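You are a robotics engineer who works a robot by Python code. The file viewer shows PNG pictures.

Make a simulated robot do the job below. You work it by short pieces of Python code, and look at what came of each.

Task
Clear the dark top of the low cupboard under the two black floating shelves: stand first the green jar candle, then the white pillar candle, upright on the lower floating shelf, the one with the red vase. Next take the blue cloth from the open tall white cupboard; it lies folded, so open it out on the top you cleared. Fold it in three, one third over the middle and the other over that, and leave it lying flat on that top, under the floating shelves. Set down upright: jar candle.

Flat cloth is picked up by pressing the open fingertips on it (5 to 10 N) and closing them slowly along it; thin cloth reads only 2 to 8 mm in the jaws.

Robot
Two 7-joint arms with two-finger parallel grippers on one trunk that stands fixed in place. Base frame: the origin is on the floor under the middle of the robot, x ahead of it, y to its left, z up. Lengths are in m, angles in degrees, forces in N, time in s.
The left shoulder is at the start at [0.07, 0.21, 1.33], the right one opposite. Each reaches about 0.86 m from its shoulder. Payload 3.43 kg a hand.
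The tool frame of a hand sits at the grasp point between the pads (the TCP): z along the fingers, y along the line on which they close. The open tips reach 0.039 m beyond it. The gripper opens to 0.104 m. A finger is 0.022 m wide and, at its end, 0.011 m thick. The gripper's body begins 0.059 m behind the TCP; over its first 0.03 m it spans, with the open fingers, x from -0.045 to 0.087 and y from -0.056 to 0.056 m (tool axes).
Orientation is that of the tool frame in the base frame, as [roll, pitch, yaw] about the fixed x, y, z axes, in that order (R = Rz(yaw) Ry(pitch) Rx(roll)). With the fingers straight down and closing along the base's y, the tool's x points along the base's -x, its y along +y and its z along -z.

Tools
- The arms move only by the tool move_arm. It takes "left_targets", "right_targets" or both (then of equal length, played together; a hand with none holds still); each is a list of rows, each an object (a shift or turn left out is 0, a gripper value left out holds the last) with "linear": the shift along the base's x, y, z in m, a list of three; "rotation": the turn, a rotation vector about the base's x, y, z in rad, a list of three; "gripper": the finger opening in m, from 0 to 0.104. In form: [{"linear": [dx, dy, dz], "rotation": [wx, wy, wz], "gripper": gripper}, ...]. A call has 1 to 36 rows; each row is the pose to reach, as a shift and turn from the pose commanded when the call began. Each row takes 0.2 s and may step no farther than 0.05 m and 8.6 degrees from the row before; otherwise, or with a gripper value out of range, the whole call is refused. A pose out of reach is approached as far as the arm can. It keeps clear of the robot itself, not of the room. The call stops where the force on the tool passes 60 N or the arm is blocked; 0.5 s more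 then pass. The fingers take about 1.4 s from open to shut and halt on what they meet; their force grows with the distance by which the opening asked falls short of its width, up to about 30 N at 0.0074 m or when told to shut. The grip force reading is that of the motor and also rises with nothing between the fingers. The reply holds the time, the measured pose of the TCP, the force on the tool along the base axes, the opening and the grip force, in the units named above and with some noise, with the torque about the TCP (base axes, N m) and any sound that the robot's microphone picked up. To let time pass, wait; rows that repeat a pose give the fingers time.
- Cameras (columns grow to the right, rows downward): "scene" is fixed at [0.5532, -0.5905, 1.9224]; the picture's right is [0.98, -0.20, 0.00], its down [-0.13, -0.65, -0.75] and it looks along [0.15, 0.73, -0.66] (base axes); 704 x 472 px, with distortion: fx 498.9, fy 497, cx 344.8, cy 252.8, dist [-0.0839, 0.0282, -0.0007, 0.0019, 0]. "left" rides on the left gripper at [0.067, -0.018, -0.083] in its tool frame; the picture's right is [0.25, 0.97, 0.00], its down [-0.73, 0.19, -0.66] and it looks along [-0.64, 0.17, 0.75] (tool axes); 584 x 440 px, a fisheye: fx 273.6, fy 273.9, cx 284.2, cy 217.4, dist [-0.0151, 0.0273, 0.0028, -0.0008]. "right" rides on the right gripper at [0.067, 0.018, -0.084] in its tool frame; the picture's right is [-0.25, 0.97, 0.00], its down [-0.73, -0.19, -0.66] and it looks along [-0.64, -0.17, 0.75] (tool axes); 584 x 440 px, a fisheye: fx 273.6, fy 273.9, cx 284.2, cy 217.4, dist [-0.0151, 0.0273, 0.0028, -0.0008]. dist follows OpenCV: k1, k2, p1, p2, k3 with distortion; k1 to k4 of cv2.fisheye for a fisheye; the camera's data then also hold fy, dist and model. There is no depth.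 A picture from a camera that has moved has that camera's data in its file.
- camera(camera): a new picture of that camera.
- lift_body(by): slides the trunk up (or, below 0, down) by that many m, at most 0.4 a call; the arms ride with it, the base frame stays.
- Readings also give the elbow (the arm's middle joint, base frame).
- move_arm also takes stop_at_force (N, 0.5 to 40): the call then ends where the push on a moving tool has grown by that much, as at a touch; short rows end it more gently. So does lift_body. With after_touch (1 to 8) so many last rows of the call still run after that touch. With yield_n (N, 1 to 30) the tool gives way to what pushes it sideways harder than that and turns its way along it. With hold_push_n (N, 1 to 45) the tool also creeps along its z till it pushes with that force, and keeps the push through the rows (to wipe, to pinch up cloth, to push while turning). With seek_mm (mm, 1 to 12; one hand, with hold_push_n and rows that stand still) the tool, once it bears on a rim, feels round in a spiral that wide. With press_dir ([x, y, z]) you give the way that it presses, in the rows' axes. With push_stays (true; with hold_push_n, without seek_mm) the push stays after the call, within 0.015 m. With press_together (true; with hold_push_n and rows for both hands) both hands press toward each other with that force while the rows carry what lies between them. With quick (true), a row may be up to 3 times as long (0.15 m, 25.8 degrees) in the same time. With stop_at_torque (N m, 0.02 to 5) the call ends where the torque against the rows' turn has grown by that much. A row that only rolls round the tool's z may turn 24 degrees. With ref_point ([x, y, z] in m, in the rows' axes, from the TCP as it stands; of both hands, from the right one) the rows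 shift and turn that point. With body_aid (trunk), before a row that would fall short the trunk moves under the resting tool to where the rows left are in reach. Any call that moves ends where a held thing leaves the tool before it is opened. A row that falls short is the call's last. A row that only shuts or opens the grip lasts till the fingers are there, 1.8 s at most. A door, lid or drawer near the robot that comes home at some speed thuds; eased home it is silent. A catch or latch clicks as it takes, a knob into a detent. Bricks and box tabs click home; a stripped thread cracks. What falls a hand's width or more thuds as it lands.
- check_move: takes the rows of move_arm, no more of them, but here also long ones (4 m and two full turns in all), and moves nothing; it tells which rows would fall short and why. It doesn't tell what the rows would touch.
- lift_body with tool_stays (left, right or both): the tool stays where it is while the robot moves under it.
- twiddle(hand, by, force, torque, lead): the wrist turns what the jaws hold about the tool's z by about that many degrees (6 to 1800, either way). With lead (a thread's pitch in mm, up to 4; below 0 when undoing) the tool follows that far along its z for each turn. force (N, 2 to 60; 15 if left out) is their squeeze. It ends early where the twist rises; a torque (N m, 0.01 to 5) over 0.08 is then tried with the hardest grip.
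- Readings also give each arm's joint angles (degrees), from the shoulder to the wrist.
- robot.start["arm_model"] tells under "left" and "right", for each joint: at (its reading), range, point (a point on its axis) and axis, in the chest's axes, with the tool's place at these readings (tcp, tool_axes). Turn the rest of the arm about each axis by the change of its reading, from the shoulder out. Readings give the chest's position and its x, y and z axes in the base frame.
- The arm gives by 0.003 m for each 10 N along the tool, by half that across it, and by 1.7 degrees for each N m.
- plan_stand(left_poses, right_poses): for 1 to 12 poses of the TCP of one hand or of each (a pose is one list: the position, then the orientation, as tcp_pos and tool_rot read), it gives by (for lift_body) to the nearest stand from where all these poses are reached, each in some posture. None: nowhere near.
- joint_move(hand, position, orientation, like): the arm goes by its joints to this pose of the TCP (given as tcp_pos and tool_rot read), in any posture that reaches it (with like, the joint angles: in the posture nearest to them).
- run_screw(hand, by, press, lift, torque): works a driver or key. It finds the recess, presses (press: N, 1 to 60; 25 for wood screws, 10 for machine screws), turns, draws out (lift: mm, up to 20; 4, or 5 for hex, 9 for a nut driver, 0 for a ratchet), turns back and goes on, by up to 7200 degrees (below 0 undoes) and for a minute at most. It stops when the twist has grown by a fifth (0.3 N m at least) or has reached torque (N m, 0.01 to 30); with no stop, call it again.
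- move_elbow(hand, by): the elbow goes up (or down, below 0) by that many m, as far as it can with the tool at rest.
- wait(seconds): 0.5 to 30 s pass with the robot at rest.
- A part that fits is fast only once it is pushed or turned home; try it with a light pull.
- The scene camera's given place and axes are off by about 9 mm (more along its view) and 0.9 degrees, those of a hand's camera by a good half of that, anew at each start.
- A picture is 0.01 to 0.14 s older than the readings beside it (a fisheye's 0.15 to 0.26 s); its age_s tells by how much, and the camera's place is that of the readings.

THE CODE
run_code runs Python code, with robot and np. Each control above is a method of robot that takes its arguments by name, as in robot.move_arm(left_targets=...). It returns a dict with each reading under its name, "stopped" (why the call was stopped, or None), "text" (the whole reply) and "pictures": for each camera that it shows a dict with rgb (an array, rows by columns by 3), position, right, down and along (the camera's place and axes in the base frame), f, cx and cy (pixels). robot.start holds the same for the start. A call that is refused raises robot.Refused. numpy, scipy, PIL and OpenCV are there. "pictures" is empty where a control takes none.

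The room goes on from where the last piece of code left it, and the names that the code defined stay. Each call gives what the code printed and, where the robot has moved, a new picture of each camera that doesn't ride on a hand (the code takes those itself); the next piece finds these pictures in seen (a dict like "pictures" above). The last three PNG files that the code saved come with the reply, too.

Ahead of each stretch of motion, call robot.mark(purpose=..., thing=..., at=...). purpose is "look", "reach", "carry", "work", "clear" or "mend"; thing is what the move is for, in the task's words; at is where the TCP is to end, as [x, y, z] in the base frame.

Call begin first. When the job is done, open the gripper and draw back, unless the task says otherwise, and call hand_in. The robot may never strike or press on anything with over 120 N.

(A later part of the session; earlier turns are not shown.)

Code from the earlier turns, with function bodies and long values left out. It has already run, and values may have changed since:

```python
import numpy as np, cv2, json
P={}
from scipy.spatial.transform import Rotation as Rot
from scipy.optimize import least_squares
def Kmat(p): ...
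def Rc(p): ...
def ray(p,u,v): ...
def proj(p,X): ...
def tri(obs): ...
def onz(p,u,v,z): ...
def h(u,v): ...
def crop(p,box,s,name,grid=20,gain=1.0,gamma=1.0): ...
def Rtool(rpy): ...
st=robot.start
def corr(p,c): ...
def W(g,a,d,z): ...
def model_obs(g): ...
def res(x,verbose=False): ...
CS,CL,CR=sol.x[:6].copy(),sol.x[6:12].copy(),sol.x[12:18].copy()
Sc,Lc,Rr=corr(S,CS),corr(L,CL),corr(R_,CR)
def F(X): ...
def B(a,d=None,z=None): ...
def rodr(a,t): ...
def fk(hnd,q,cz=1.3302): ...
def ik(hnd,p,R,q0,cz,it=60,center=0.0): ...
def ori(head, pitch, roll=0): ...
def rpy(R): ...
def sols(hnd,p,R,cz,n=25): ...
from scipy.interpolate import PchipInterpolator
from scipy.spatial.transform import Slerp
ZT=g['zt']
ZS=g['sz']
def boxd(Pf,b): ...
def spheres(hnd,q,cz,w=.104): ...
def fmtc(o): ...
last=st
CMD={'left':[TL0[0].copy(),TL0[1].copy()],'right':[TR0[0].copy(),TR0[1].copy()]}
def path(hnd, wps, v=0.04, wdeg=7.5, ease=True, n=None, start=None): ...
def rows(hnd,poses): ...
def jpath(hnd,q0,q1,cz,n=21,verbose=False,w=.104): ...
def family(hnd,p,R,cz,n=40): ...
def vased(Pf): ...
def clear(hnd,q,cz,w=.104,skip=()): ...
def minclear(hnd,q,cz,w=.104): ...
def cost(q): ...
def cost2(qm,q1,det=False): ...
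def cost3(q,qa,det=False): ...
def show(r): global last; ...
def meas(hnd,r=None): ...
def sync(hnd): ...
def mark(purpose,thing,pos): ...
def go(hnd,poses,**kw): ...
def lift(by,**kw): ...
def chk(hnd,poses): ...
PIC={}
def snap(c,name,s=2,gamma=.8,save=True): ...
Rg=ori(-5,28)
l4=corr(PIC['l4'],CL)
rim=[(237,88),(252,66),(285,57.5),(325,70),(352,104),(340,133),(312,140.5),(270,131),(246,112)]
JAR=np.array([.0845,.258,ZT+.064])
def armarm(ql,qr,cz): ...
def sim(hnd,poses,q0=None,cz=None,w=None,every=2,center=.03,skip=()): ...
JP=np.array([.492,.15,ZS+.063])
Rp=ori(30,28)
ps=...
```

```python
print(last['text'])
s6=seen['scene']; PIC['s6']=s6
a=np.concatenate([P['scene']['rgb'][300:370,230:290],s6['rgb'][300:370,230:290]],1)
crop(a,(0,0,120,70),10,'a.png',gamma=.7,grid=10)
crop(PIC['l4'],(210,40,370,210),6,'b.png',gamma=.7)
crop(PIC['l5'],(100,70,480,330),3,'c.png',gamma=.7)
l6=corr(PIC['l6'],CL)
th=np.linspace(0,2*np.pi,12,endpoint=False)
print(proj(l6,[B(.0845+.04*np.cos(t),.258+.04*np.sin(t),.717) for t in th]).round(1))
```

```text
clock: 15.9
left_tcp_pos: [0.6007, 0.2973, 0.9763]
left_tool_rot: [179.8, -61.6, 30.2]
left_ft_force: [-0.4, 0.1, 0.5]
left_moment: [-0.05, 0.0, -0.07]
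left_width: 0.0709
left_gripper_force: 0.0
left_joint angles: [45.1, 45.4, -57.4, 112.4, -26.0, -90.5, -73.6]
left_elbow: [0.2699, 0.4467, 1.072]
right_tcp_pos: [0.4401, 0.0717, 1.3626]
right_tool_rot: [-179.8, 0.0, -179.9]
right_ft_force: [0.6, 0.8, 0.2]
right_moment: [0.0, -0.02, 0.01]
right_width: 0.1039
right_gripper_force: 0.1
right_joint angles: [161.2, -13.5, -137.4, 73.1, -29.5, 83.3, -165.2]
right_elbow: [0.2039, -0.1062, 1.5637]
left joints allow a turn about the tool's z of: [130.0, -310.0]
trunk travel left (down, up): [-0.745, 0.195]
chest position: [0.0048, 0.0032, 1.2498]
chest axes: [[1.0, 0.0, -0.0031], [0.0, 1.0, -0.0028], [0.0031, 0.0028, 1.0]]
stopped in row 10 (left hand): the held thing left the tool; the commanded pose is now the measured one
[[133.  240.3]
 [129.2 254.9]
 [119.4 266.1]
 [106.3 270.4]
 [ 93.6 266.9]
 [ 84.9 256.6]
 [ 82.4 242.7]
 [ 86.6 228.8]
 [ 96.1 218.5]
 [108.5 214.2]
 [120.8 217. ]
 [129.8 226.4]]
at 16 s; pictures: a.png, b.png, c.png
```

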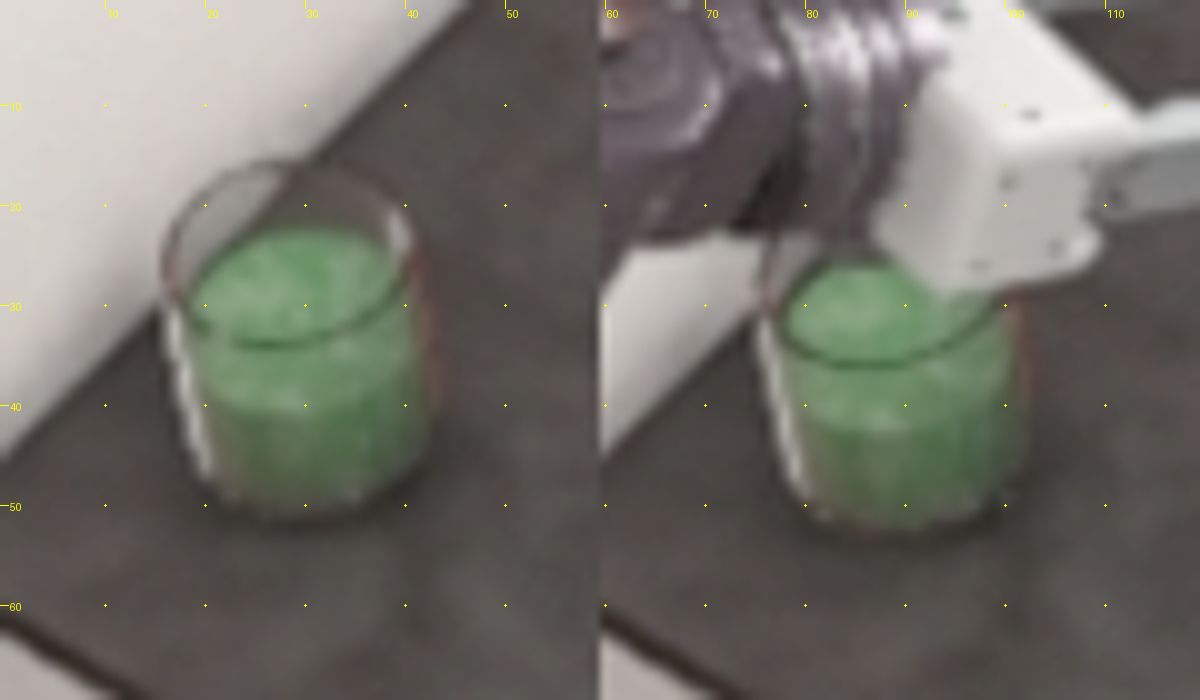

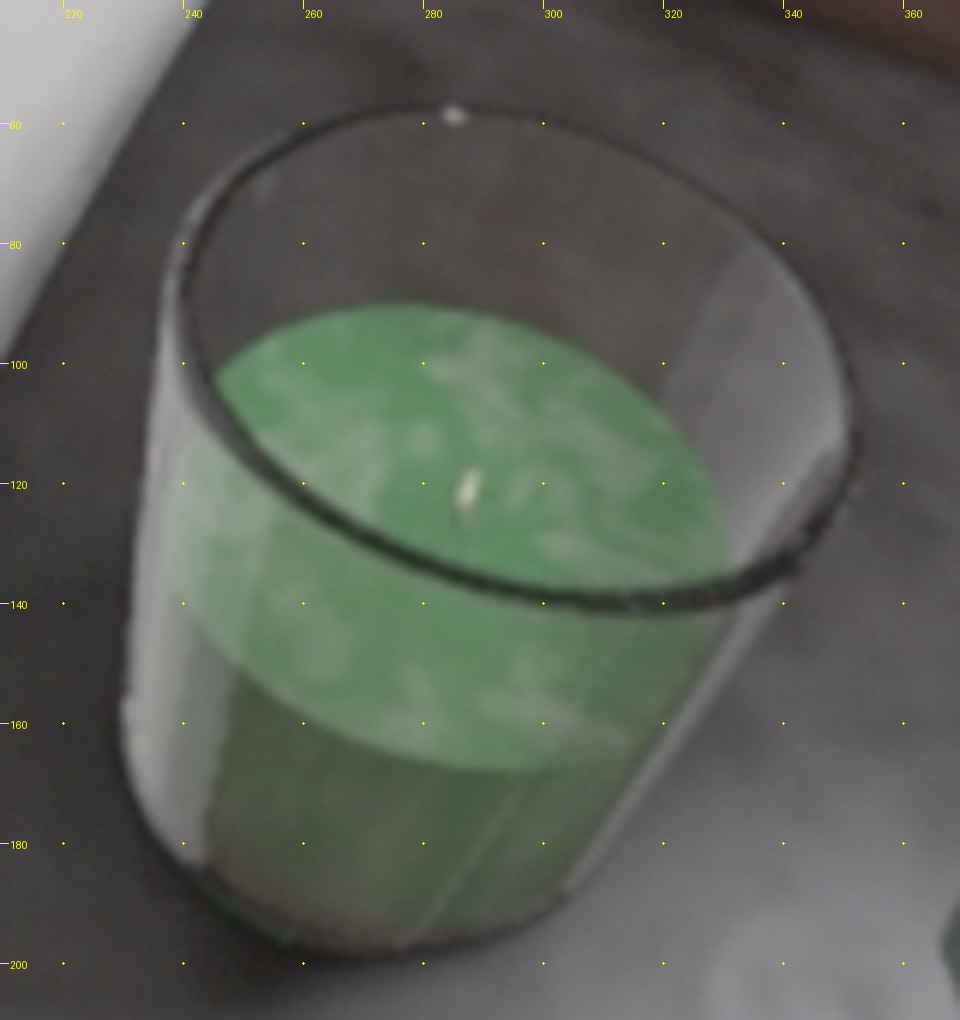

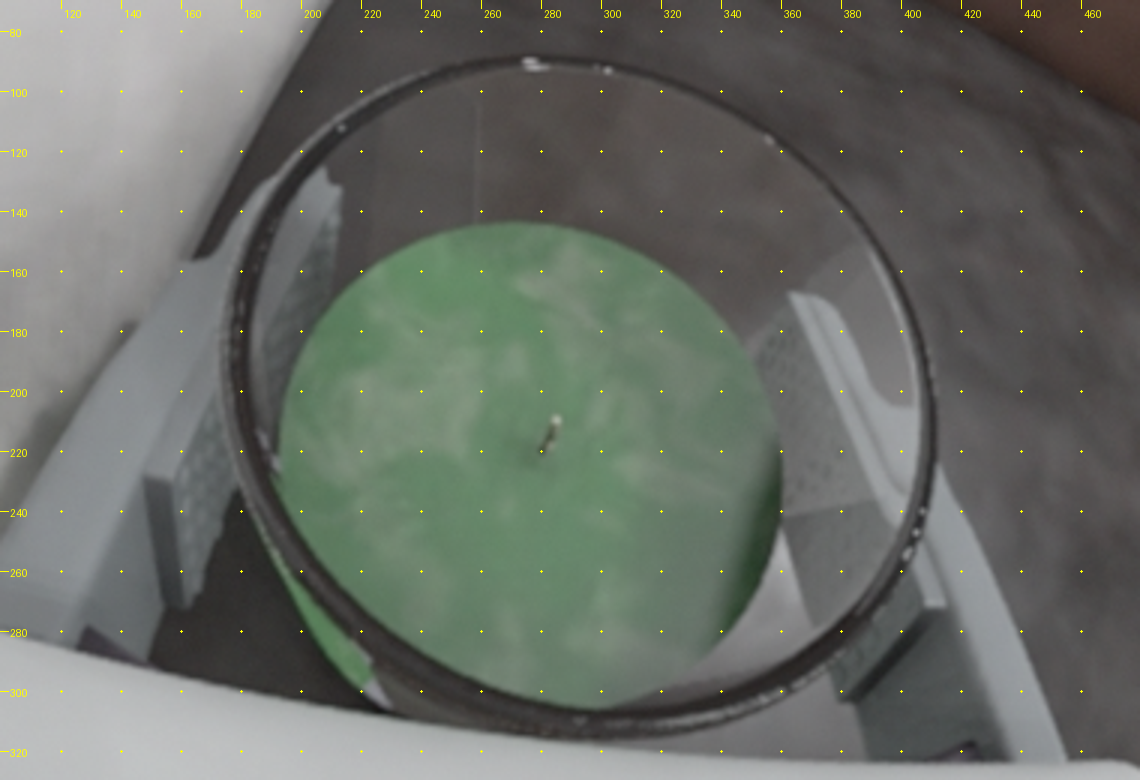

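```python
JAR=np.array([.088,.266,ZT+.055])
mark('mend','green jar candle',JAR)
ps=path('left',[((.15,.365,.83),ori(3,28),.104),((.095,.355,.728),Rg,.104)],v=.045); sim('left',ps,every=3)
go('left',ps); l7=corr(snap('left','l7'),CL)
```

```text
0 [0.252 0.33  0.962] [ 46.  47. -63. 113. -26. -91. -68.] e0 el [-0.08  0.45  1.08] upper:56(side) fore:65(side) wrist:187(shelf) hand:128(shelf) fing:173(shelf) arms:215
3 [0.178 0.361 0.872] [ 51.  50. -89. 112. -31. -96. -37.] e0 el [-0.09  0.44  1.09] upper:51(side) fore:67(side) wrist:166(side) hand:133(side) fing:113(side) arms:282
6 [0.115 0.362 0.769] [  52.   44. -107.   97.  -32.  -93.  -14.] e0 el [-0.06  0.45  1.07] upper:48(side) fore:68(side) wrist:133(side) hand:94(side) fing:46(side) arms:282
8 [0.095 0.355 0.728] [  50.   41. -113.   88.  -30.  -89.   -8.] e0 el [-0.05  0.46  1.06] upper:56(side) fore:73(side) wrist:118(side) hand:77(side) fing:26(side) arms:282
t 18.2 stop: None chest z 1.2507
left F [0.0941 0.3562 0.7266] rpy [179.7, -61.9, 49.9] f [0.0, -0.6, 0.4] m [0.0, -0.01, 0.04] w 0.1042 g 0.0 q [50.5, 41.2, -113.5, 88.5, -28.5, -89.6, -8.8] el [-0.05  0.46  1.06]
right F [0.3131 0.595  1.3625] rpy [-179.9, 0.0, -179.9] f [0.3, -0.6, 0.3] m [-0.02, 0.03, 0.0] w 0.1039 g 0.1 q [161.2, -13.3, -137.5, 73.1, -29.4, 83.2, -165.3] el [0.27 0.89 1.56]
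{"left joints allow a turn about the tool's z of": [240.0, -350.0]}
["left joints allow a turn about the tool's z of: [240.0, -350.0]"]
cmd-meas [ 0.9353 -1.2181  1.4   ]
at 18 s; pictures: scene, l7.png
```

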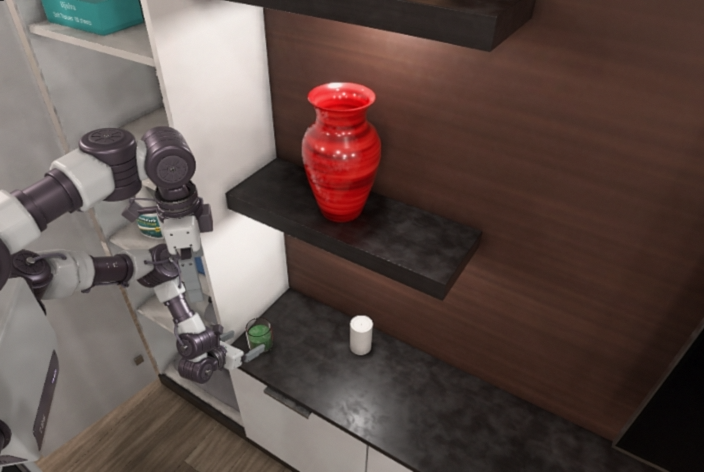

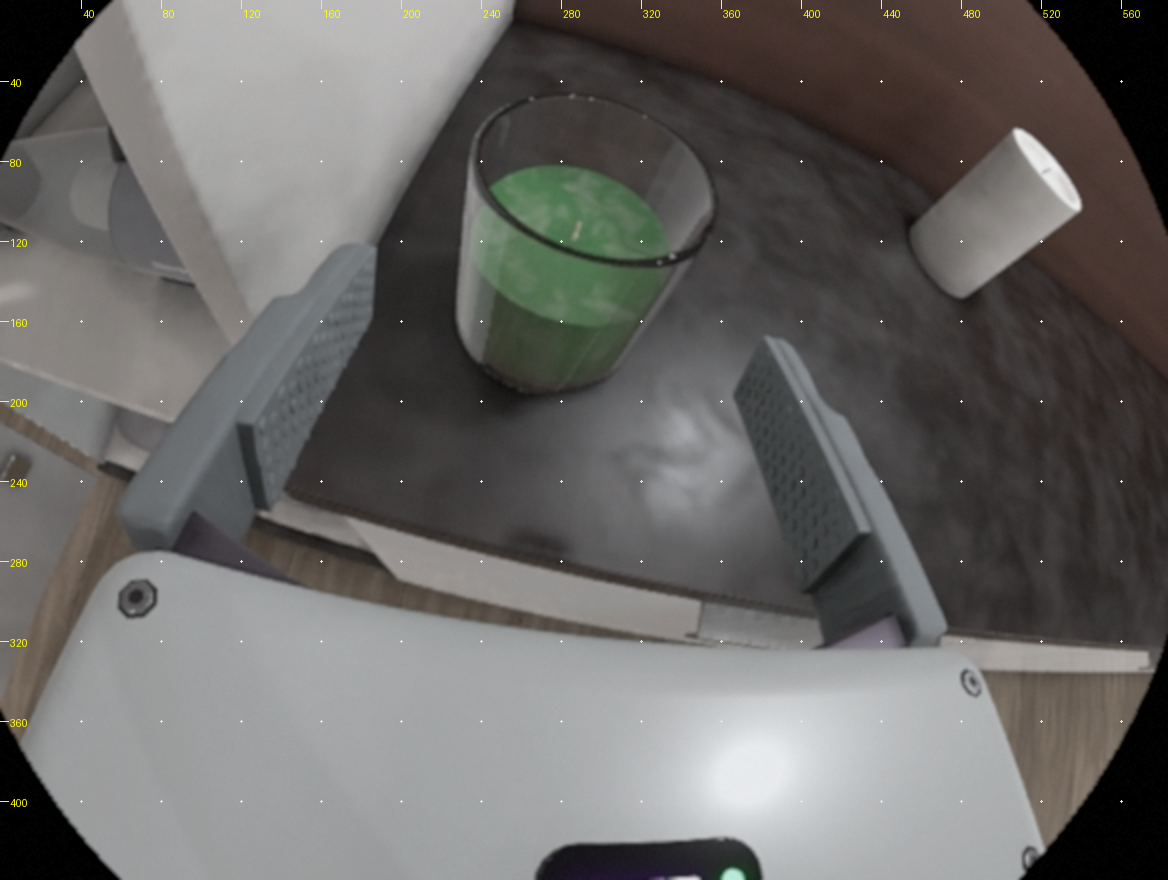

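```python
def circ(p,px,z):
    Pp=np.array([F(onz(p,u,v,z)) for u,v in px])[:,:2]
    s=least_squares(lambda c:np.linalg.norm(Pp-c[:2],axis=1)-c[2],[*Pp.mean(0),.04]); return s.x,round(s.fun.std(),5)
rim7=[(234.5,80),(250,55),(285,46),(325,58),(357.5,98),(346,126),(316,133),(270,121),(243,101)]
rim5=[(173,190),(190,130),(240,93),(280,87.5),(340,102),(395,155),(411.5,208),(398,270),(350,306),(300,315),(240,302),(190,254)]
l5=corr(PIC['l5'],CL)
for z in(.712,.716,.72): print(z,circ(l7,rim7,z),circ(l4,rim,z),circ(l5,rim5,z))
print('base7',circ(l7,[(228,160),(240,185),(266,195.5),(303,188)],ZT+.004),'base4',circ(l4,[(230,160),(242,185),(266,198),(302,190)],ZT+.004))
```

```text
0.712 (array([0.088 , 0.2607, 0.0406]), np.float64(0.00044)) (array([0.0851, 0.2492, 0.0415]), np.float64(0.00048)) (array([0.0849, 0.2553, 0.0424]), np.float64(0.00043))
0.716 (array([0.0877, 0.2656, 0.0392]), np.float64(0.00043)) (array([0.0848, 0.2537, 0.0402]), np.float64(0.00046)) (array([0.0841, 0.2577, 0.0401]), np.float64(0.0004))
0.72 (array([0.0874, 0.2704, 0.0378]), np.float64(0.00041)) (array([0.0845, 0.2583, 0.039 ]), np.float64(0.00045)) (array([0.0833, 0.2602, 0.0379]), np.float64(0.00038))
base7 (array([0.0875, 0.2647, 0.0385]), np.float64(0.0007)) base4 (array([0.0851, 0.2529, 0.0397]), np.float64(0.00013))
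at 18 s; pictures: none, as the robot has not moved
```

```python
JAR=np.array([.0875,.268,ZT+.056])
mark('mend','green jar candle',JAR)
ps=path('left',[(JAR,Rg)],v=.03); ps+=[(ps[-1][0],Rg,0.0),(ps[-1][0],Rg,0.0)]
go('left',ps); snap('left','l8')
mark('carry','green jar candle',JP)
ps=[(B(JAR+[0,0,dz]),Rg,None) for dz in(.002,.005,.008,.011,.011,.011,.011)]
go('left',ps); snap('left','l9');
```

```text
t 20.7 stop: None chest z 1.2507
left F [0.0915 0.2714 0.6766] rpy [179.8, -61.6, 50.2] f [0.5, 0.7, 2.2] m [0.01, -0.04, 0.03] w 0.0798 g 29.5 q [53.3, 33.4, -126.5, 62.6, -19.4, -67.4, -8.3] el [-0.    0.47  1.05]
right F [0.3131 0.5946 1.3623] rpy [-179.9, 0.0, -179.9] f [-0.3, -1.0, -0.4] m [-0.02, 0.0, -0.04] w 0.1039 g 0.2 q [161.2, -13.4, -137.5, 73.1, -29.4, 83.2, -165.3] el [0.27 0.89 1.56]
{'left_mean force': [0.59, 0.76, 1.87], 'right_mean force': [0.13, -0.41, 0.24], "left joints allow a turn about the tool's z of": [190.0, -360.0]}
['left_mean force: [0.59, 0.76, 1.87]', 'right_mean force: [0.13, -0.41, 0.24]', "left joints allow a turn about the tool's z of: [190.0, -360.0]"]
cmd-meas [-3.9814 -3.4433  2.0737]
t 22.1 stop: None chest z 1.2502
left F [0.0894 0.27   0.6895] rpy [-179.9, -61.6, 50.0] f [0.2, 0.0, -4.1] m [-0.03, 0.0, 0.01] w 0.0798 g 29.4 q [54.8, 35.2, -126.3, 66.2, -20.3, -69.0, -8.4] el [-0.01  0.46  1.06]
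right F [0.3133 0.5946 1.3624] rpy [-179.9, 0.0, -179.9] f [-0.5, -1.4, 0.3] m [-0.03, 0.01, 0.02] w 0.1039 g 0.0 q [161.3, -13.3, -137.5, 73.3, -29.5, 83.2, -165.3] el [0.27 0.89 1.56]
{'left_mean force': [0.05, -0.24, -4.35], 'right_mean force': [-0.15, -0.26, -0.05], "left joints allow a turn about the tool's z of": [200.0, -360.0]}
['left_mean force: [0.05, -0.24, -4.35]', 'right_mean force: [-0.15, -0.26, -0.05]', "left joints allow a turn about the tool's z of: [200.0, -360.0]"]
cmd-meas [-1.9264 -1.9644  0.1737]
at 22 s; pictures: scene, l8.png, l9.png
```

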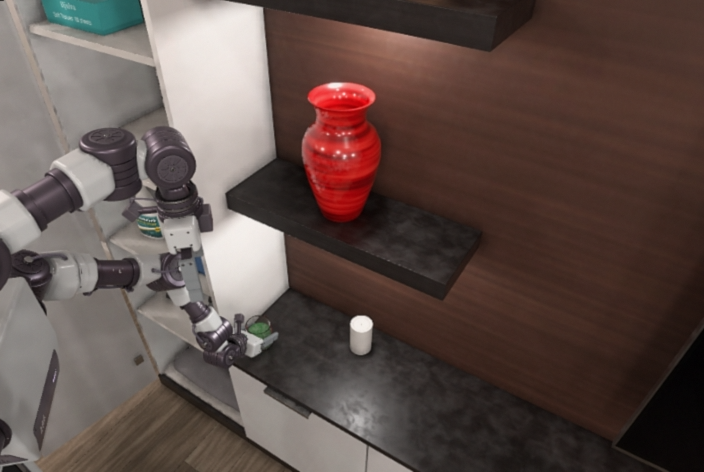

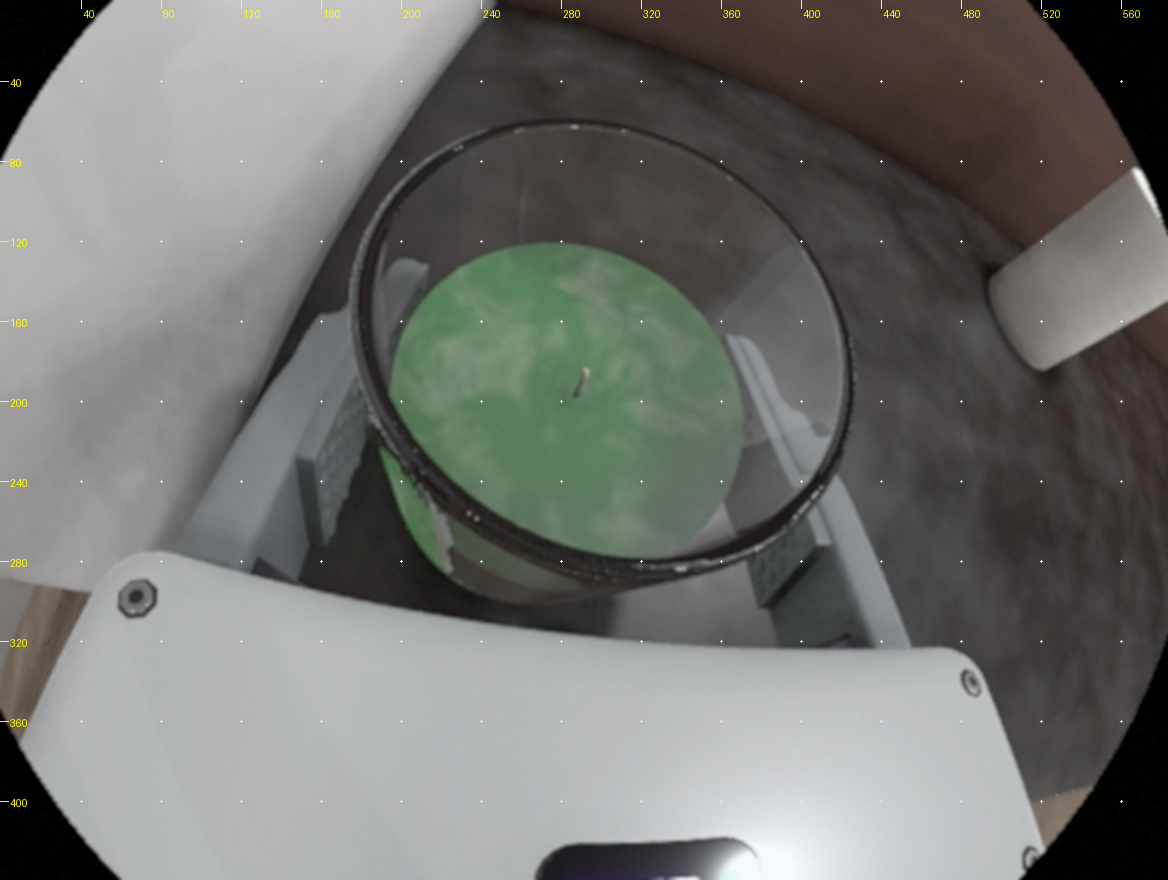

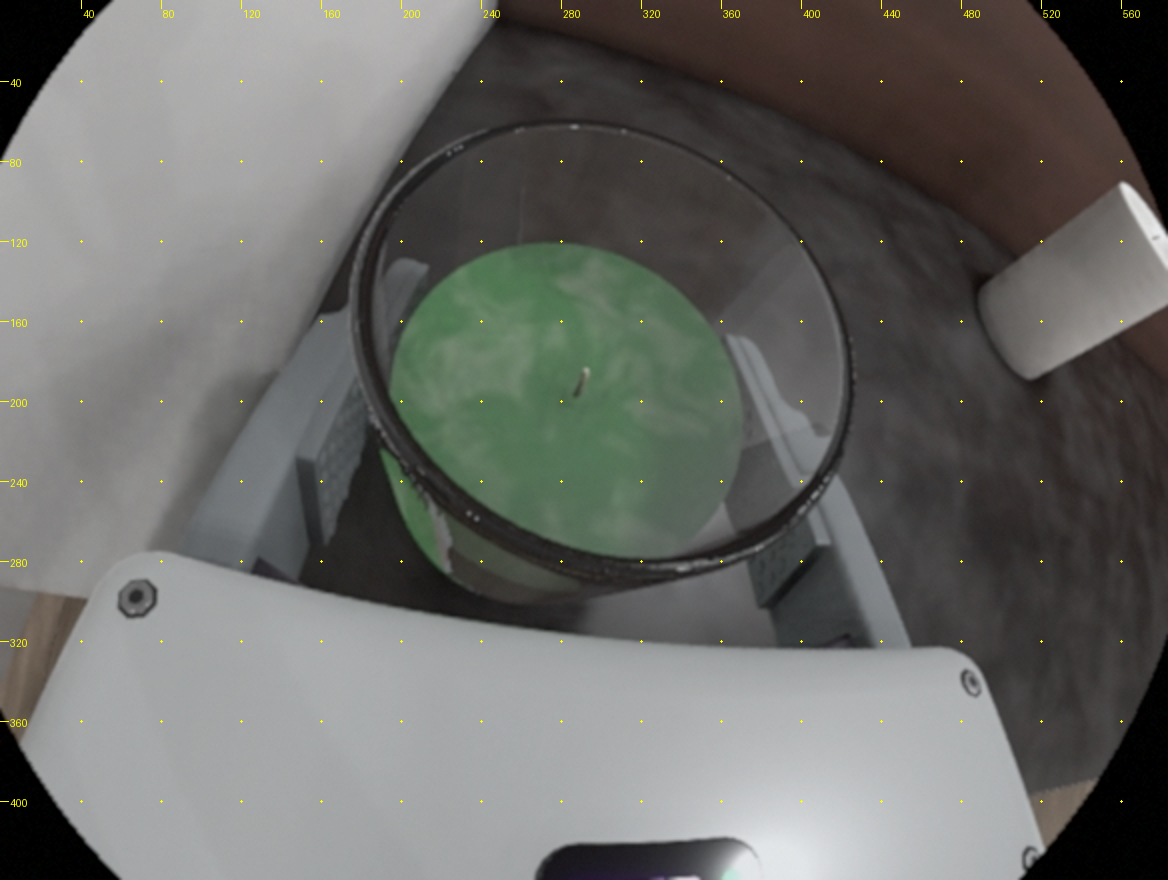

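```python
def path(hnd,wps,v=.04,wdeg=7.5,acc=.4,start=None,v0=None,v1=None):
    # smooth path through wps=(furniture pos, R or None, grip or None); speed ramps by acc*v a row
    p0,R0=start or CMD[hnd]; ps=[p0];Rs=[R0];gs=[last[hnd+'_width']]; anyg=False
    for w in wps:
        ps.append(B(w[0])); Rs.append(Rs[-1] if len(w)<2 or w[1] is None else w[1])
        if len(w)>2 and w[2] is not None: gs.append(w[2]); anyg=True
        else: gs.append(gs[-1])
    ps=np.array(ps); rr=Rot.from_matrix(Rs)
    c=np.r_[0,np.cumsum([max(np.linalg.norm(ps[i+1]-ps[i])/v,np.degrees((rr[i+1]*rr[i].inv()).magnitude())/wdeg,1e-3) for i in range(len(ps)-1)])]
    fp=PchipInterpolator(c,F(ps)); sl=Slerp(c,rr)
    s=np.linspace(0,c[-1],800); pp=fp(s); ro=sl(s)
    cc=np.r_[0,np.cumsum(np.maximum(np.maximum(np.linalg.norm(np.diff(pp,axis=0),axis=1)/v,np.degrees((ro[1:]*ro[:-1].inv()).magnitude())/wdeg),1e-9))]
    N=1
    while True:
        i=np.arange(N); wt=np.minimum(1,np.minimum((v0 or 0)+acc*(i+1),(v1 or 0)+acc*.8*(N-i)))
        if wt.sum()>=cc[-1]-1e-6: break
        N+=1
    u=np.cumsum(wt)/wt.sum()*cc[-1]; si=np.clip(np.interp(u,cc,s),0,c[-1])
    return [(B(fp(x)),sl(x).as_matrix(),float(np.clip(np.interp(x,c,gs),0,.104)) if anyg else None) for x in si]
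def shift(a,b,box):
    x0,y0,x1,y1=box; A=cv2.cvtColor(a['rgb'],cv2.COLOR_RGB2GRAY).astype(np.float32); Bm=cv2.cvtColor(b['rgb'],cv2.COLOR_RGB2GRAY).astype(np.float32)
    m=cv2.matchTemplate(Bm[y0-25:y1+25,x0-25:x1+25],A[y0:y1,x0:x1],cv2.TM_CCOEFF_NORMED); j,i=np.unravel_index(m.argmax(),m.shape); return i-25,j-25,round(float(m.max()),2)
ps=path('left',[(JAR+[.03,.008,.05],Rg),((.19,.29,.77),ori(5,28))],v=.018,wdeg=3,acc=.2); print(len(ps))
go('left',ps); snap('left','l10'); print(shift(PIC['l9'],PIC['l10'],(230,140,340,240)))
```

```text
13
t 25.0 stop: None chest z 1.2502
left F [0.1942 0.2921 0.7705] rpy [-179.6, -61.7, 39.5] f [0.0, -0.5, -4.2] m [-0.01, 0.02, 0.01] w 0.0798 g 29.4 q [65.4, 35.3, -122.4, 82.2, -28.6, -75.6, -14.0] el [0.01 0.44 1.11]
right F [0.3133 0.5945 1.3624] rpy [-179.9, 0.0, -179.9] f [-0.1, 0.9, -0.3] m [0.0, 0.01, -0.03] w 0.1039 g 0.1 q [161.3, -13.3, -137.4, 73.3, -29.5, 83.2, -165.2] el [0.27 0.89 1.56]
{"left joints allow a turn about the tool's z of": [200.0, -360.0]}
["left joints allow a turn about the tool's z of: [200.0, -360.0]"]
cmd-meas [-4.2145 -2.071  -0.5   ]
(np.int64(1), np.int64(-1), 0.12)
at 25 s; pictures: scene, l10.png
```

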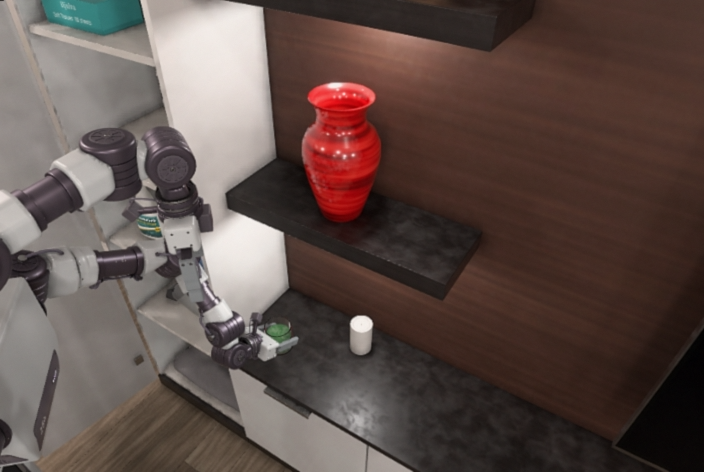

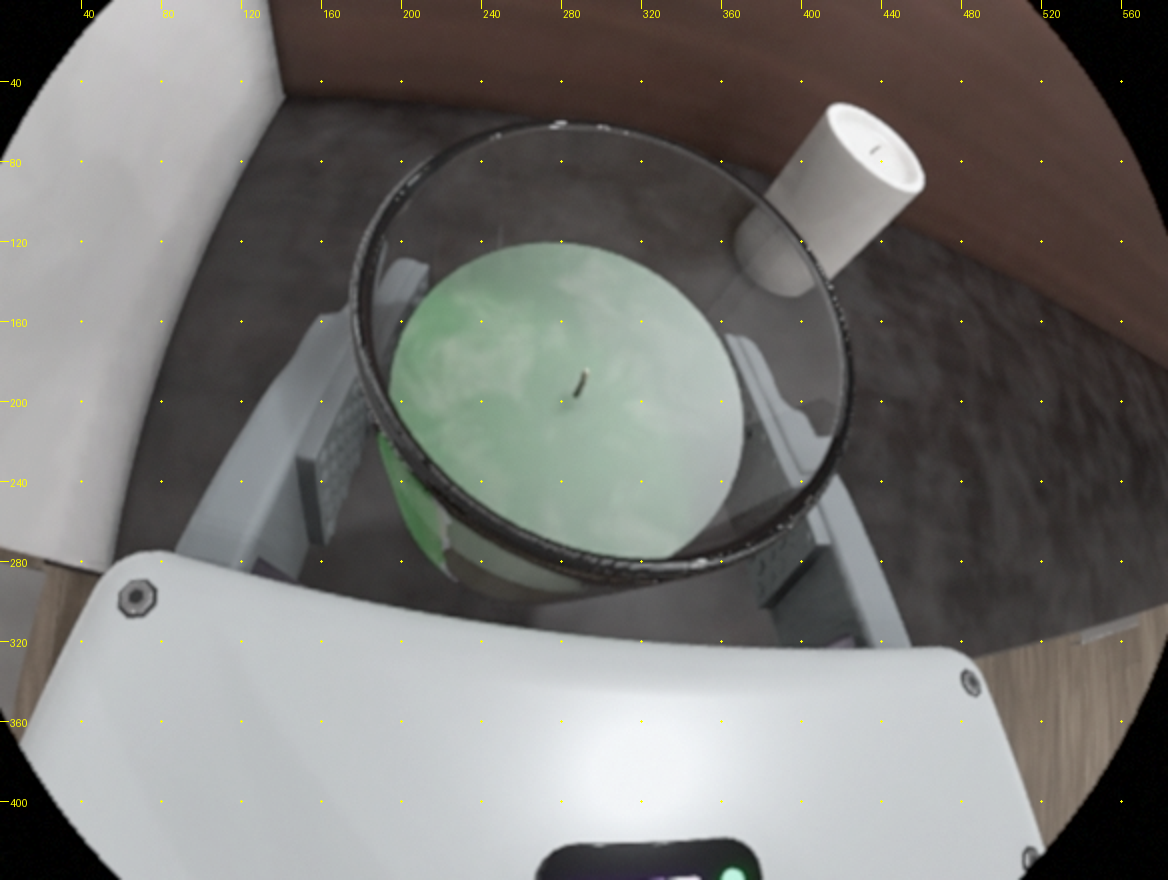

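```python
JP=np.array([.492,.15,ZS+.054])
mark('carry','green jar candle',JP)
ps=path('left',[((.27,.31,.93),ori(13,28)),((.40,.31,1.16),ori(27,28)),((.435,.275,1.25),Rp)],v=.019,wdeg=3,acc=.2); print(len(ps)); sim('left',ps,every=5); chk('left',ps)
go('left',ps); snap('left','l11');
```

```text
34
0 [0.192 0.291 0.773] [  66.   35. -123.   82.  -27.  -75.  -15.] e0 el [0.01 0.44 1.11] upper:42(side) fore:50(side) wrist:145(side) hand:128(side) fing:125(side) arms:259
5 [0.222 0.301 0.836] [  67.   40. -111.   92.  -34.  -80.  -23.] e0 el [-0.01  0.43  1.13] upper:27(side) fore:38(side) wrist:171(side) hand:156(side) fing:153(side) arms:265
10 [0.264 0.31  0.919] [ 60.  43. -82. 101. -46. -85. -36.] e0 el [-0.03  0.43  1.11] upper:27(side) fore:43(side) wrist:192(shelf) hand:130(shelf) fing:193(side) arms:218
15 [0.31 0.31 1.  ] [ 50.  37. -50. 104. -53. -87. -58.] e0 el [-0.02  0.45  1.08] upper:43(side) fore:62(side) wrist:153(shelf) hand:99(shelf) fing:128(shelf) arms:161
20 [0.358 0.31  1.081] [ 49.  25. -29. 102. -54. -91. -81.] e0 el [0.04 0.47 1.06] upper:68(side) fore:91(side) wrist:141(shelf) hand:98(shelf) fing:61(shelf) arms:114
25 [0.401 0.31  1.163] [  56.   15.  -18.   96.  -53.  -93. -100.] e0 el [0.11 0.49 1.08] upper:107(side) fore:135(side) wrist:145(shelf) hand:109(shelf) fing:33(shelf) arms:70
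30 [0.43  0.283 1.235] [  67.   12.  -16.   84.  -51.  -90. -107.] e0 el [0.14 0.48 1.14] upper:118(side) fore:132(vase) wrist:138(vase) hand:97(vase) fing:46(shelf) arms:65
33 [0.435 0.275 1.25 ] [  70.   12.  -16.   80.  -51.  -88. -107.] e0 el [0.14 0.47 1.16] upper:118(side) fore:122(vase) wrist:129(vase) hand:93(vase) fing:60(shelf) arms:69
every row is in reach
t 32.9 stop: None chest z 1.2492
left F [0.4379 0.2752 1.2523] rpy [-179.9, -61.8, 15.0] f [0.2, -0.2, -4.2] m [0.01, 0.01, 0.02] w 0.0798 g 29.8 q [72.9, 11.4, -15.4, 78.1, -66.0, -89.0, -94.0] el [0.15 0.47 1.17]
right F [0.3134 0.5946 1.3624] rpy [-179.9, 0.0, -179.9] f [0.2, -0.6, -0.8] m [0.01, -0.01, -0.03] w 0.1039 g 0.0 q [161.4, -13.4, -137.4, 73.1, -29.5, 83.4, -165.2] el [0.27 0.89 1.57]
{"left joints allow a turn about the tool's z of": [160.0, -360.0]}
["left joints allow a turn about the tool's z of: [160.0, -360.0]"]
cmd-meas [-2.9055 -0.1603 -2.3   ]
at 33 s; pictures: scene, l11.png
```

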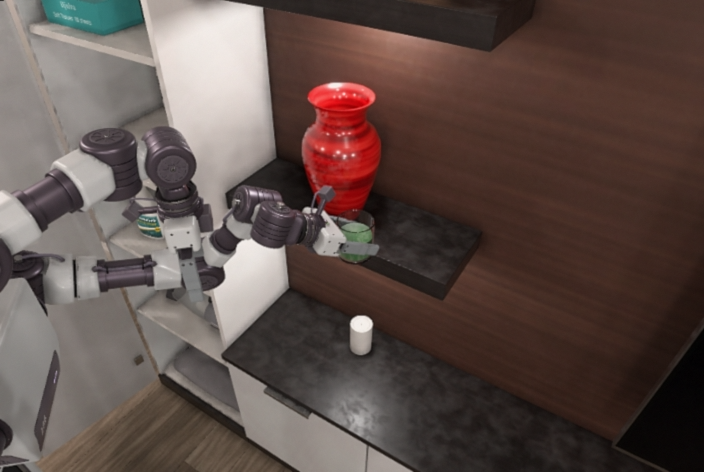

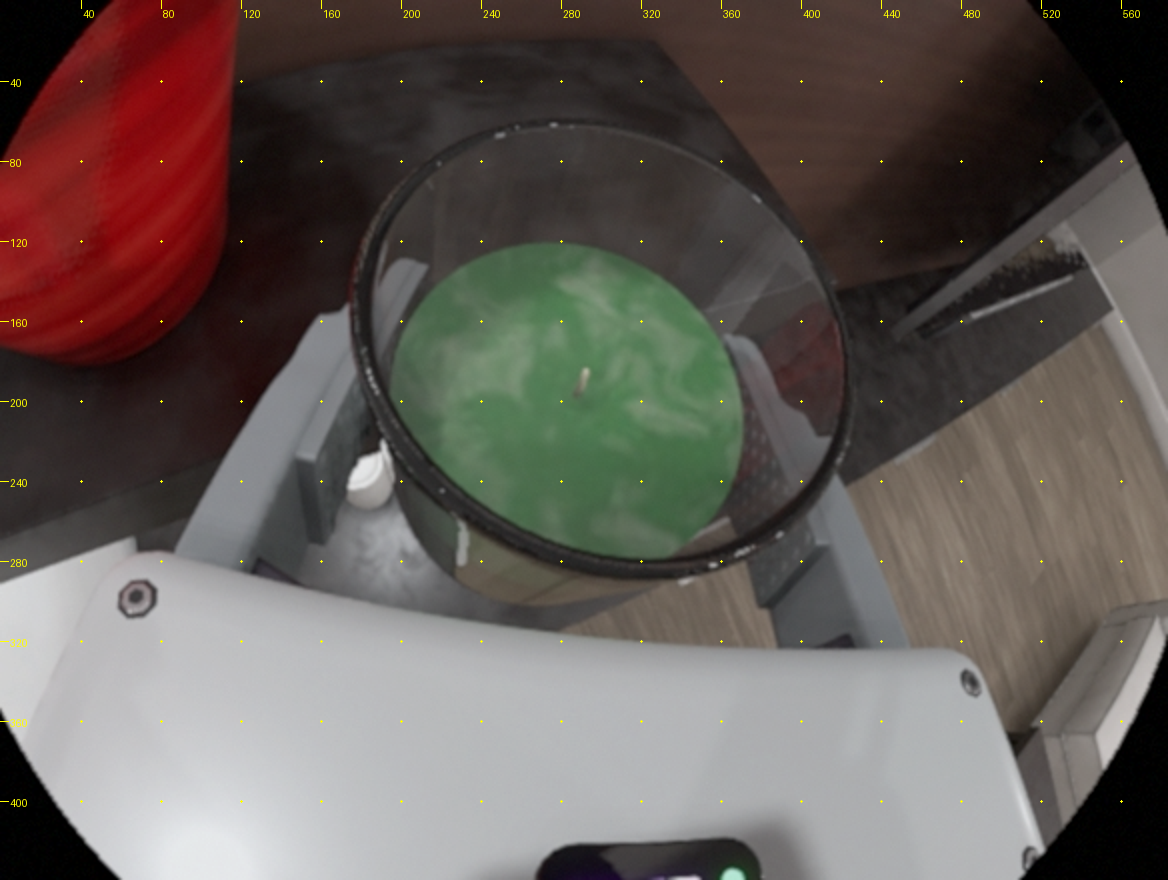

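```python
l11=corr(PIC['l11'],CL)
X,e=tri([(Sc,481.5,231.8),(l11,327,20)]); print('shelf BR',F(X),e)
print('front edge',F(onz(l11,10,255,ZS)),F(onz(l11,100,231,ZS)))
print('vase base',circ(l11,[(5,174),(45,182),(80,169),(104,142)],ZS+.003))
ps=path('left',[(JP+[-.012,.03,.025],Rp),(JP+[0,0,.012],Rp)],v=.018,wdeg=3,acc=.25); sim('left',ps,every=4); chk('left',ps+[(B(JP+[0,0,-.012]),Rp,None)])
go('left',ps)
go('left',[(B(JP+[0,0,dz]),Rp,None) for dz in np.arange(.009,-.0121,-.003)],stop_at_force=4.0)
snap('left','l12');
```

```text
shelf BR [0.6381 0.0066 1.1709] [array([ 0.1, -0.7]), array([0.1, 1.1])]
front edge [0.2464 0.2157 1.1672] [0.3329 0.2228 1.1672]
vase base (array([0.2991, 0.1002, 0.0688]), np.float64(0.00149))
0 [0.437 0.271 1.25 ] [ 74.  14. -19.  76. -63. -85. -94.] e0 el [0.14 0.46 1.18] upper:110(side) fore:110(vase) wrist:126(vase) hand:90(vase) fing:60(shelf) arms:76
4 [0.461 0.223 1.249] [ 82.  18. -37.  62. -48. -69. -98.] e0 el [0.13 0.45 1.22] upper:94(side) fore:79(vase) wrist:91(vase) hand:59(vase) fing:55(vase) arms:105
8 [0.486 0.166 1.242] [  90.   14.  -49.   35.  -34.  -51. -107.] e0 el [0.15 0.47 1.27] upper:127(side) fore:52(vase) wrist:59(vase) hand:39(vase) fing:41(vase) arms:88
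11 [0.492 0.15  1.233] [  93.   10.  -51.   22.  -28.  -43. -113.] e0 el [0.18 0.48 1.29] upper:155(side) fore:50(vase) wrist:53(vase) hand:37(vase) fing:43(vase) arms:57
every row is in reach
t 36.4 stop: None chest z 1.2484
left F [0.4946 0.1529 1.2328] rpy [-179.8, -61.7, 15.0] f [0.4, -0.2, -4.9] m [0.02, -0.01, 0.0] w 0.0798 g 29.5 q [90.9, 11.5, -47.3, 29.0, -28.3, -48.4, -113.9] el [0.17 0.48 1.28]
right F [0.3136 0.5942 1.3626] rpy [-179.9, 0.0, -179.9] f [0.3, 0.0, -0.1] m [0.03, 0.0, 0.02] w 0.1039 g 0.0 q [161.5, -13.4, -137.3, 73.2, -29.5, 83.4, -165.1] el [0.27 0.89 1.57]
{"left joints allow a turn about the tool's z of": [80.0, -360.0]}
["left joints allow a turn about the tool's z of: [80.0, -360.0]"]
cmd-meas [-2.609  -2.8753  0.3577]
t 38.1 stop: stopped in row 6 (left hand): the force on the tool changed by as much as was asked; the commanded pose now lies on the row's line, as far along as the tool got chest z 1.2484
left F [0.4938 0.1522 1.2207] rpy [179.9, -61.7, 15.3] f [-0.1, 0.0, -1.7] m [0.0, 0.08, 0.03] w 0.0798 g 29.6 q [89.5, 12.3, -47.8, 31.0, -28.2, -48.5, -112.8] el [0.16 0.47 1.27]
right F [0.3138 0.594  1.3624] rpy [-179.9, -0.1, -179.9] f [-0.1, 0.2, -0.6] m [-0.02, 0.02, 0.01] w 0.1039 g 0.3 q [161.4, -13.4, -137.3, 73.1, -29.5, 83.4, -165.1] el [0.27 0.89 1.57]
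{"left joints allow a turn about the tool's z of": [90.0, -360.0], 'stopped in row 6 (left hand)': "the force on the tool changed by as much as was asked; the commanded pose now lies on the row's line, as far along as the tool got"}
["left joints allow a turn about the tool's z of: [90.0, -360.0]", "stopped in row 6 (left hand): the force on the tool changed by as much as was asked; the commanded pose now lies on the row's line, as far along as the tool got"]
cmd-meas [0. 0. 0.]
at 38 s; pictures: scene, l12.png
```

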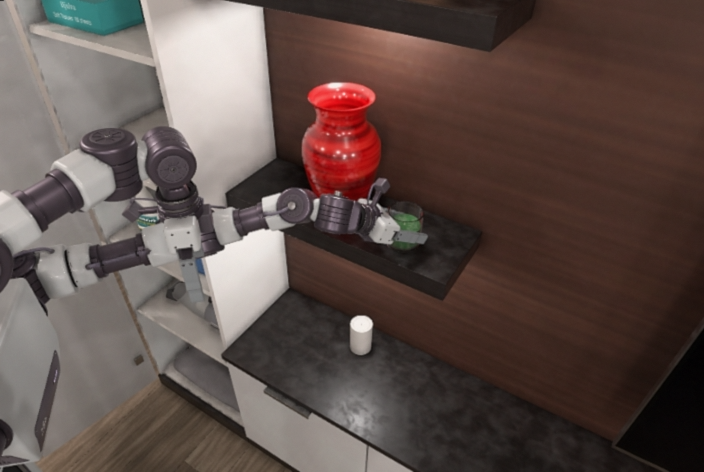

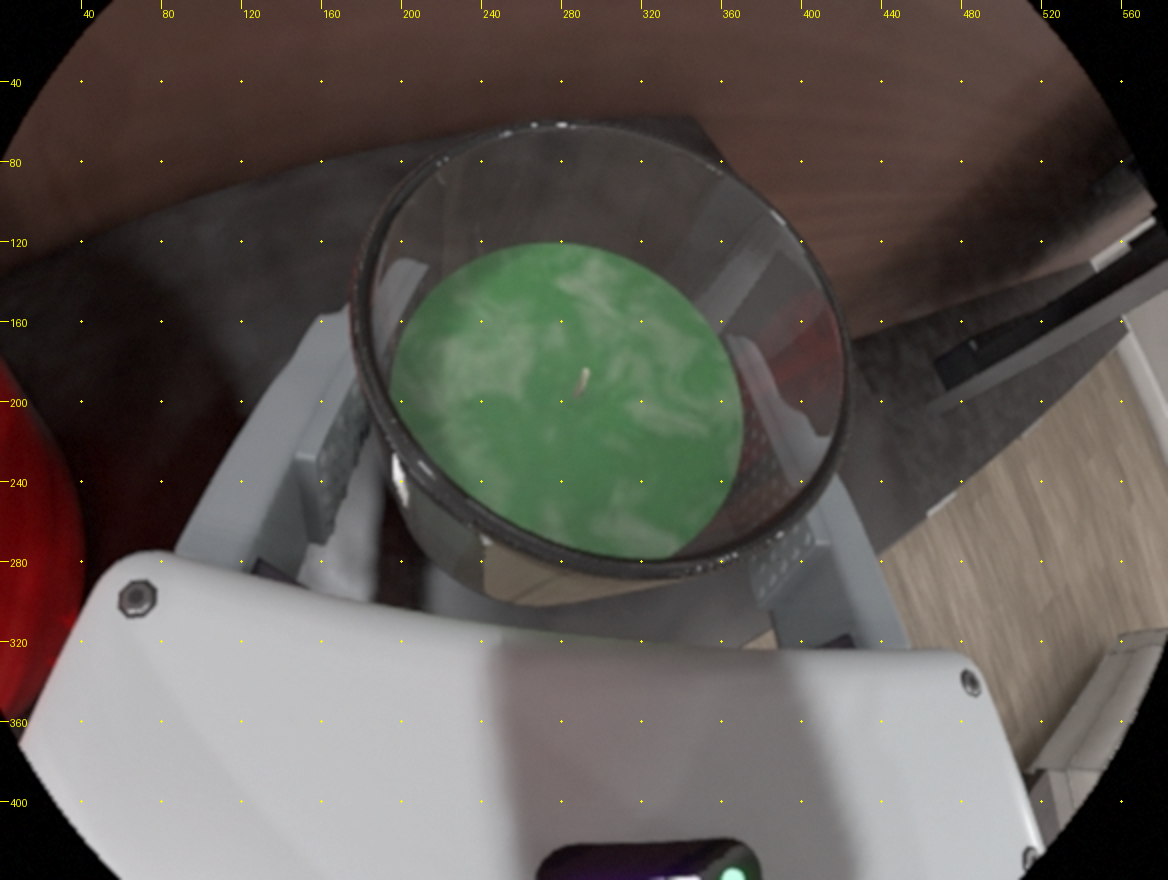

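```python
def go(hnd,poses,**kw):
    r=robot.move_arm(**{hnd+'_targets':rows(hnd,poses)},**kw); show(r)
    if r['stopped'] and "row's line" in r['stopped']:
        m=meas(hnd); k=int(np.argmin([np.linalg.norm(p[0]-m[0]) for p in poses])); CMD[hnd]=[m[0],poses[k][1].copy()]
    elif r['stopped'] or 'short' in r['text']: sync(hnd)
    elif 'hold_push_n' in kw: CMD[hnd]=[meas(hnd)[0],poses[-1][1].copy()]
    else: CMD[hnd]=[poses[-1][0].copy(),poses[-1][1].copy()]
    print('cmd-meas',(F(CMD[hnd][0])-F(r[hnd+'_tcp_pos']))*1000, np.degrees(Rot.from_matrix(CMD[hnd][1]@meas(hnd)[1].T).as_rotvec()).round(1))
    return r
def show(r,both=False):
    global last
    if 'left_tcp_pos' in r: last=r
    print('t',r.get('clock'),'stop:',r['stopped'],'chest z',r['chest position'][2])
    for hnd in(('left','right') if both else ('left',)):
        print(hnd,'F',F(r[hnd+'_tcp_pos']),'rpy',r[hnd+'_tool_rot'],'f',r[hnd+'_ft_force'],'m',r[hnd+'_moment'],'w',r[hnd+'_width'],'g',r[hnd+'_gripper_force'],'q',r[hnd+'_joint angles'],'el',F(r[hnd+'_elbow']).round(2))
    std=set(st.keys()); extra=[l for l in r['text'].split('\n') if l.split(':')[0] not in std and 'joints allow' not in l and not l.startswith('stopped in')]
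    if extra: print(extra)
def lift(by,**kw):
    z0=last['chest position'][2]; r=robot.lift_body(by=by,**kw); show(r,True)
    for hnd in CMD: CMD[hnd][0]=meas(hnd)[0]
    return r
CMD['left'][1]=Rp.copy()
here=F(CMD['left'][0]); Rq=ori(29,20)
PIL=np.array([.361,.095,ZT+.068])
ps=[(CMD['left'][0],Rp,.104)]+path('left',[(here+[-.045,.078,.014],Rp),((.41,.30,1.2),ori(30,26)),((.31,.29,1.02),Rq)],v=.04)
sim('left',ps,every=3,w=.104); chk('left',ps)
mark('clear','green jar candle',(.41,.30,1.2))
go('left',ps); snap('left','l13');
```

```text
0 [0.494 0.152 1.221] [  91.   11.  -49.   26.  -27.  -45. -115.] e0 el [0.17 0.48 1.27] upper:148(side) fore:54(vase) wrist:59(vase) hand:41(vase) fing:31(shelf) arms:69
3 [0.452 0.224 1.235] [ 82.  21. -40.  64. -52. -67. -91.] e0 el [0.12 0.44 1.22] upper:82(side) fore:78(vase) wrist:90(vase) hand:57(vase) fing:42(vase) arms:104
6 [0.399 0.3   1.186] [ 61.  15. -14.  93. -79. -89. -80.] e0 el [0.12 0.48 1.11] upper:102(side) fore:131(side) wrist:141(shelf) hand:108(shelf) fing:15(shelf) arms:70
9 [0.34  0.296 1.087] [ 59.  43. -53. 107. -43. -76. -72.] e0 el [-0.03  0.43  1.12] upper:25(side) fore:39(side) wrist:127(shelf) hand:89(shelf) fing:39(shelf) arms:130
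12 [0.31 0.29 1.02] [ 73.  51. -97. 108.   1. -71. -81.] e0 el [-0.07  0.41  1.17] upper:17(c3) fore:27(side) wrist:131(shelf) hand:84(shelf) fing:95(shelf) arms:197
every row is in reach
t 41.7 stop: None chest z 1.2509
left F [0.3066 0.2912 1.0234] rpy [-179.6, -69.7, 15.7] f [0.2, 0.2, -0.1] m [0.04, -0.03, 0.0] w 0.1034 g 0.1 q [68.8, 52.1, -90.8, 109.9, 2.7, -72.8, -86.4] el [-0.08  0.41  1.16]
cmd-meas [ 3.3576 -1.1741 -3.4   ] [-0.1 -0.3 -0.2]
at 42 s; pictures: scene, l13.png
```

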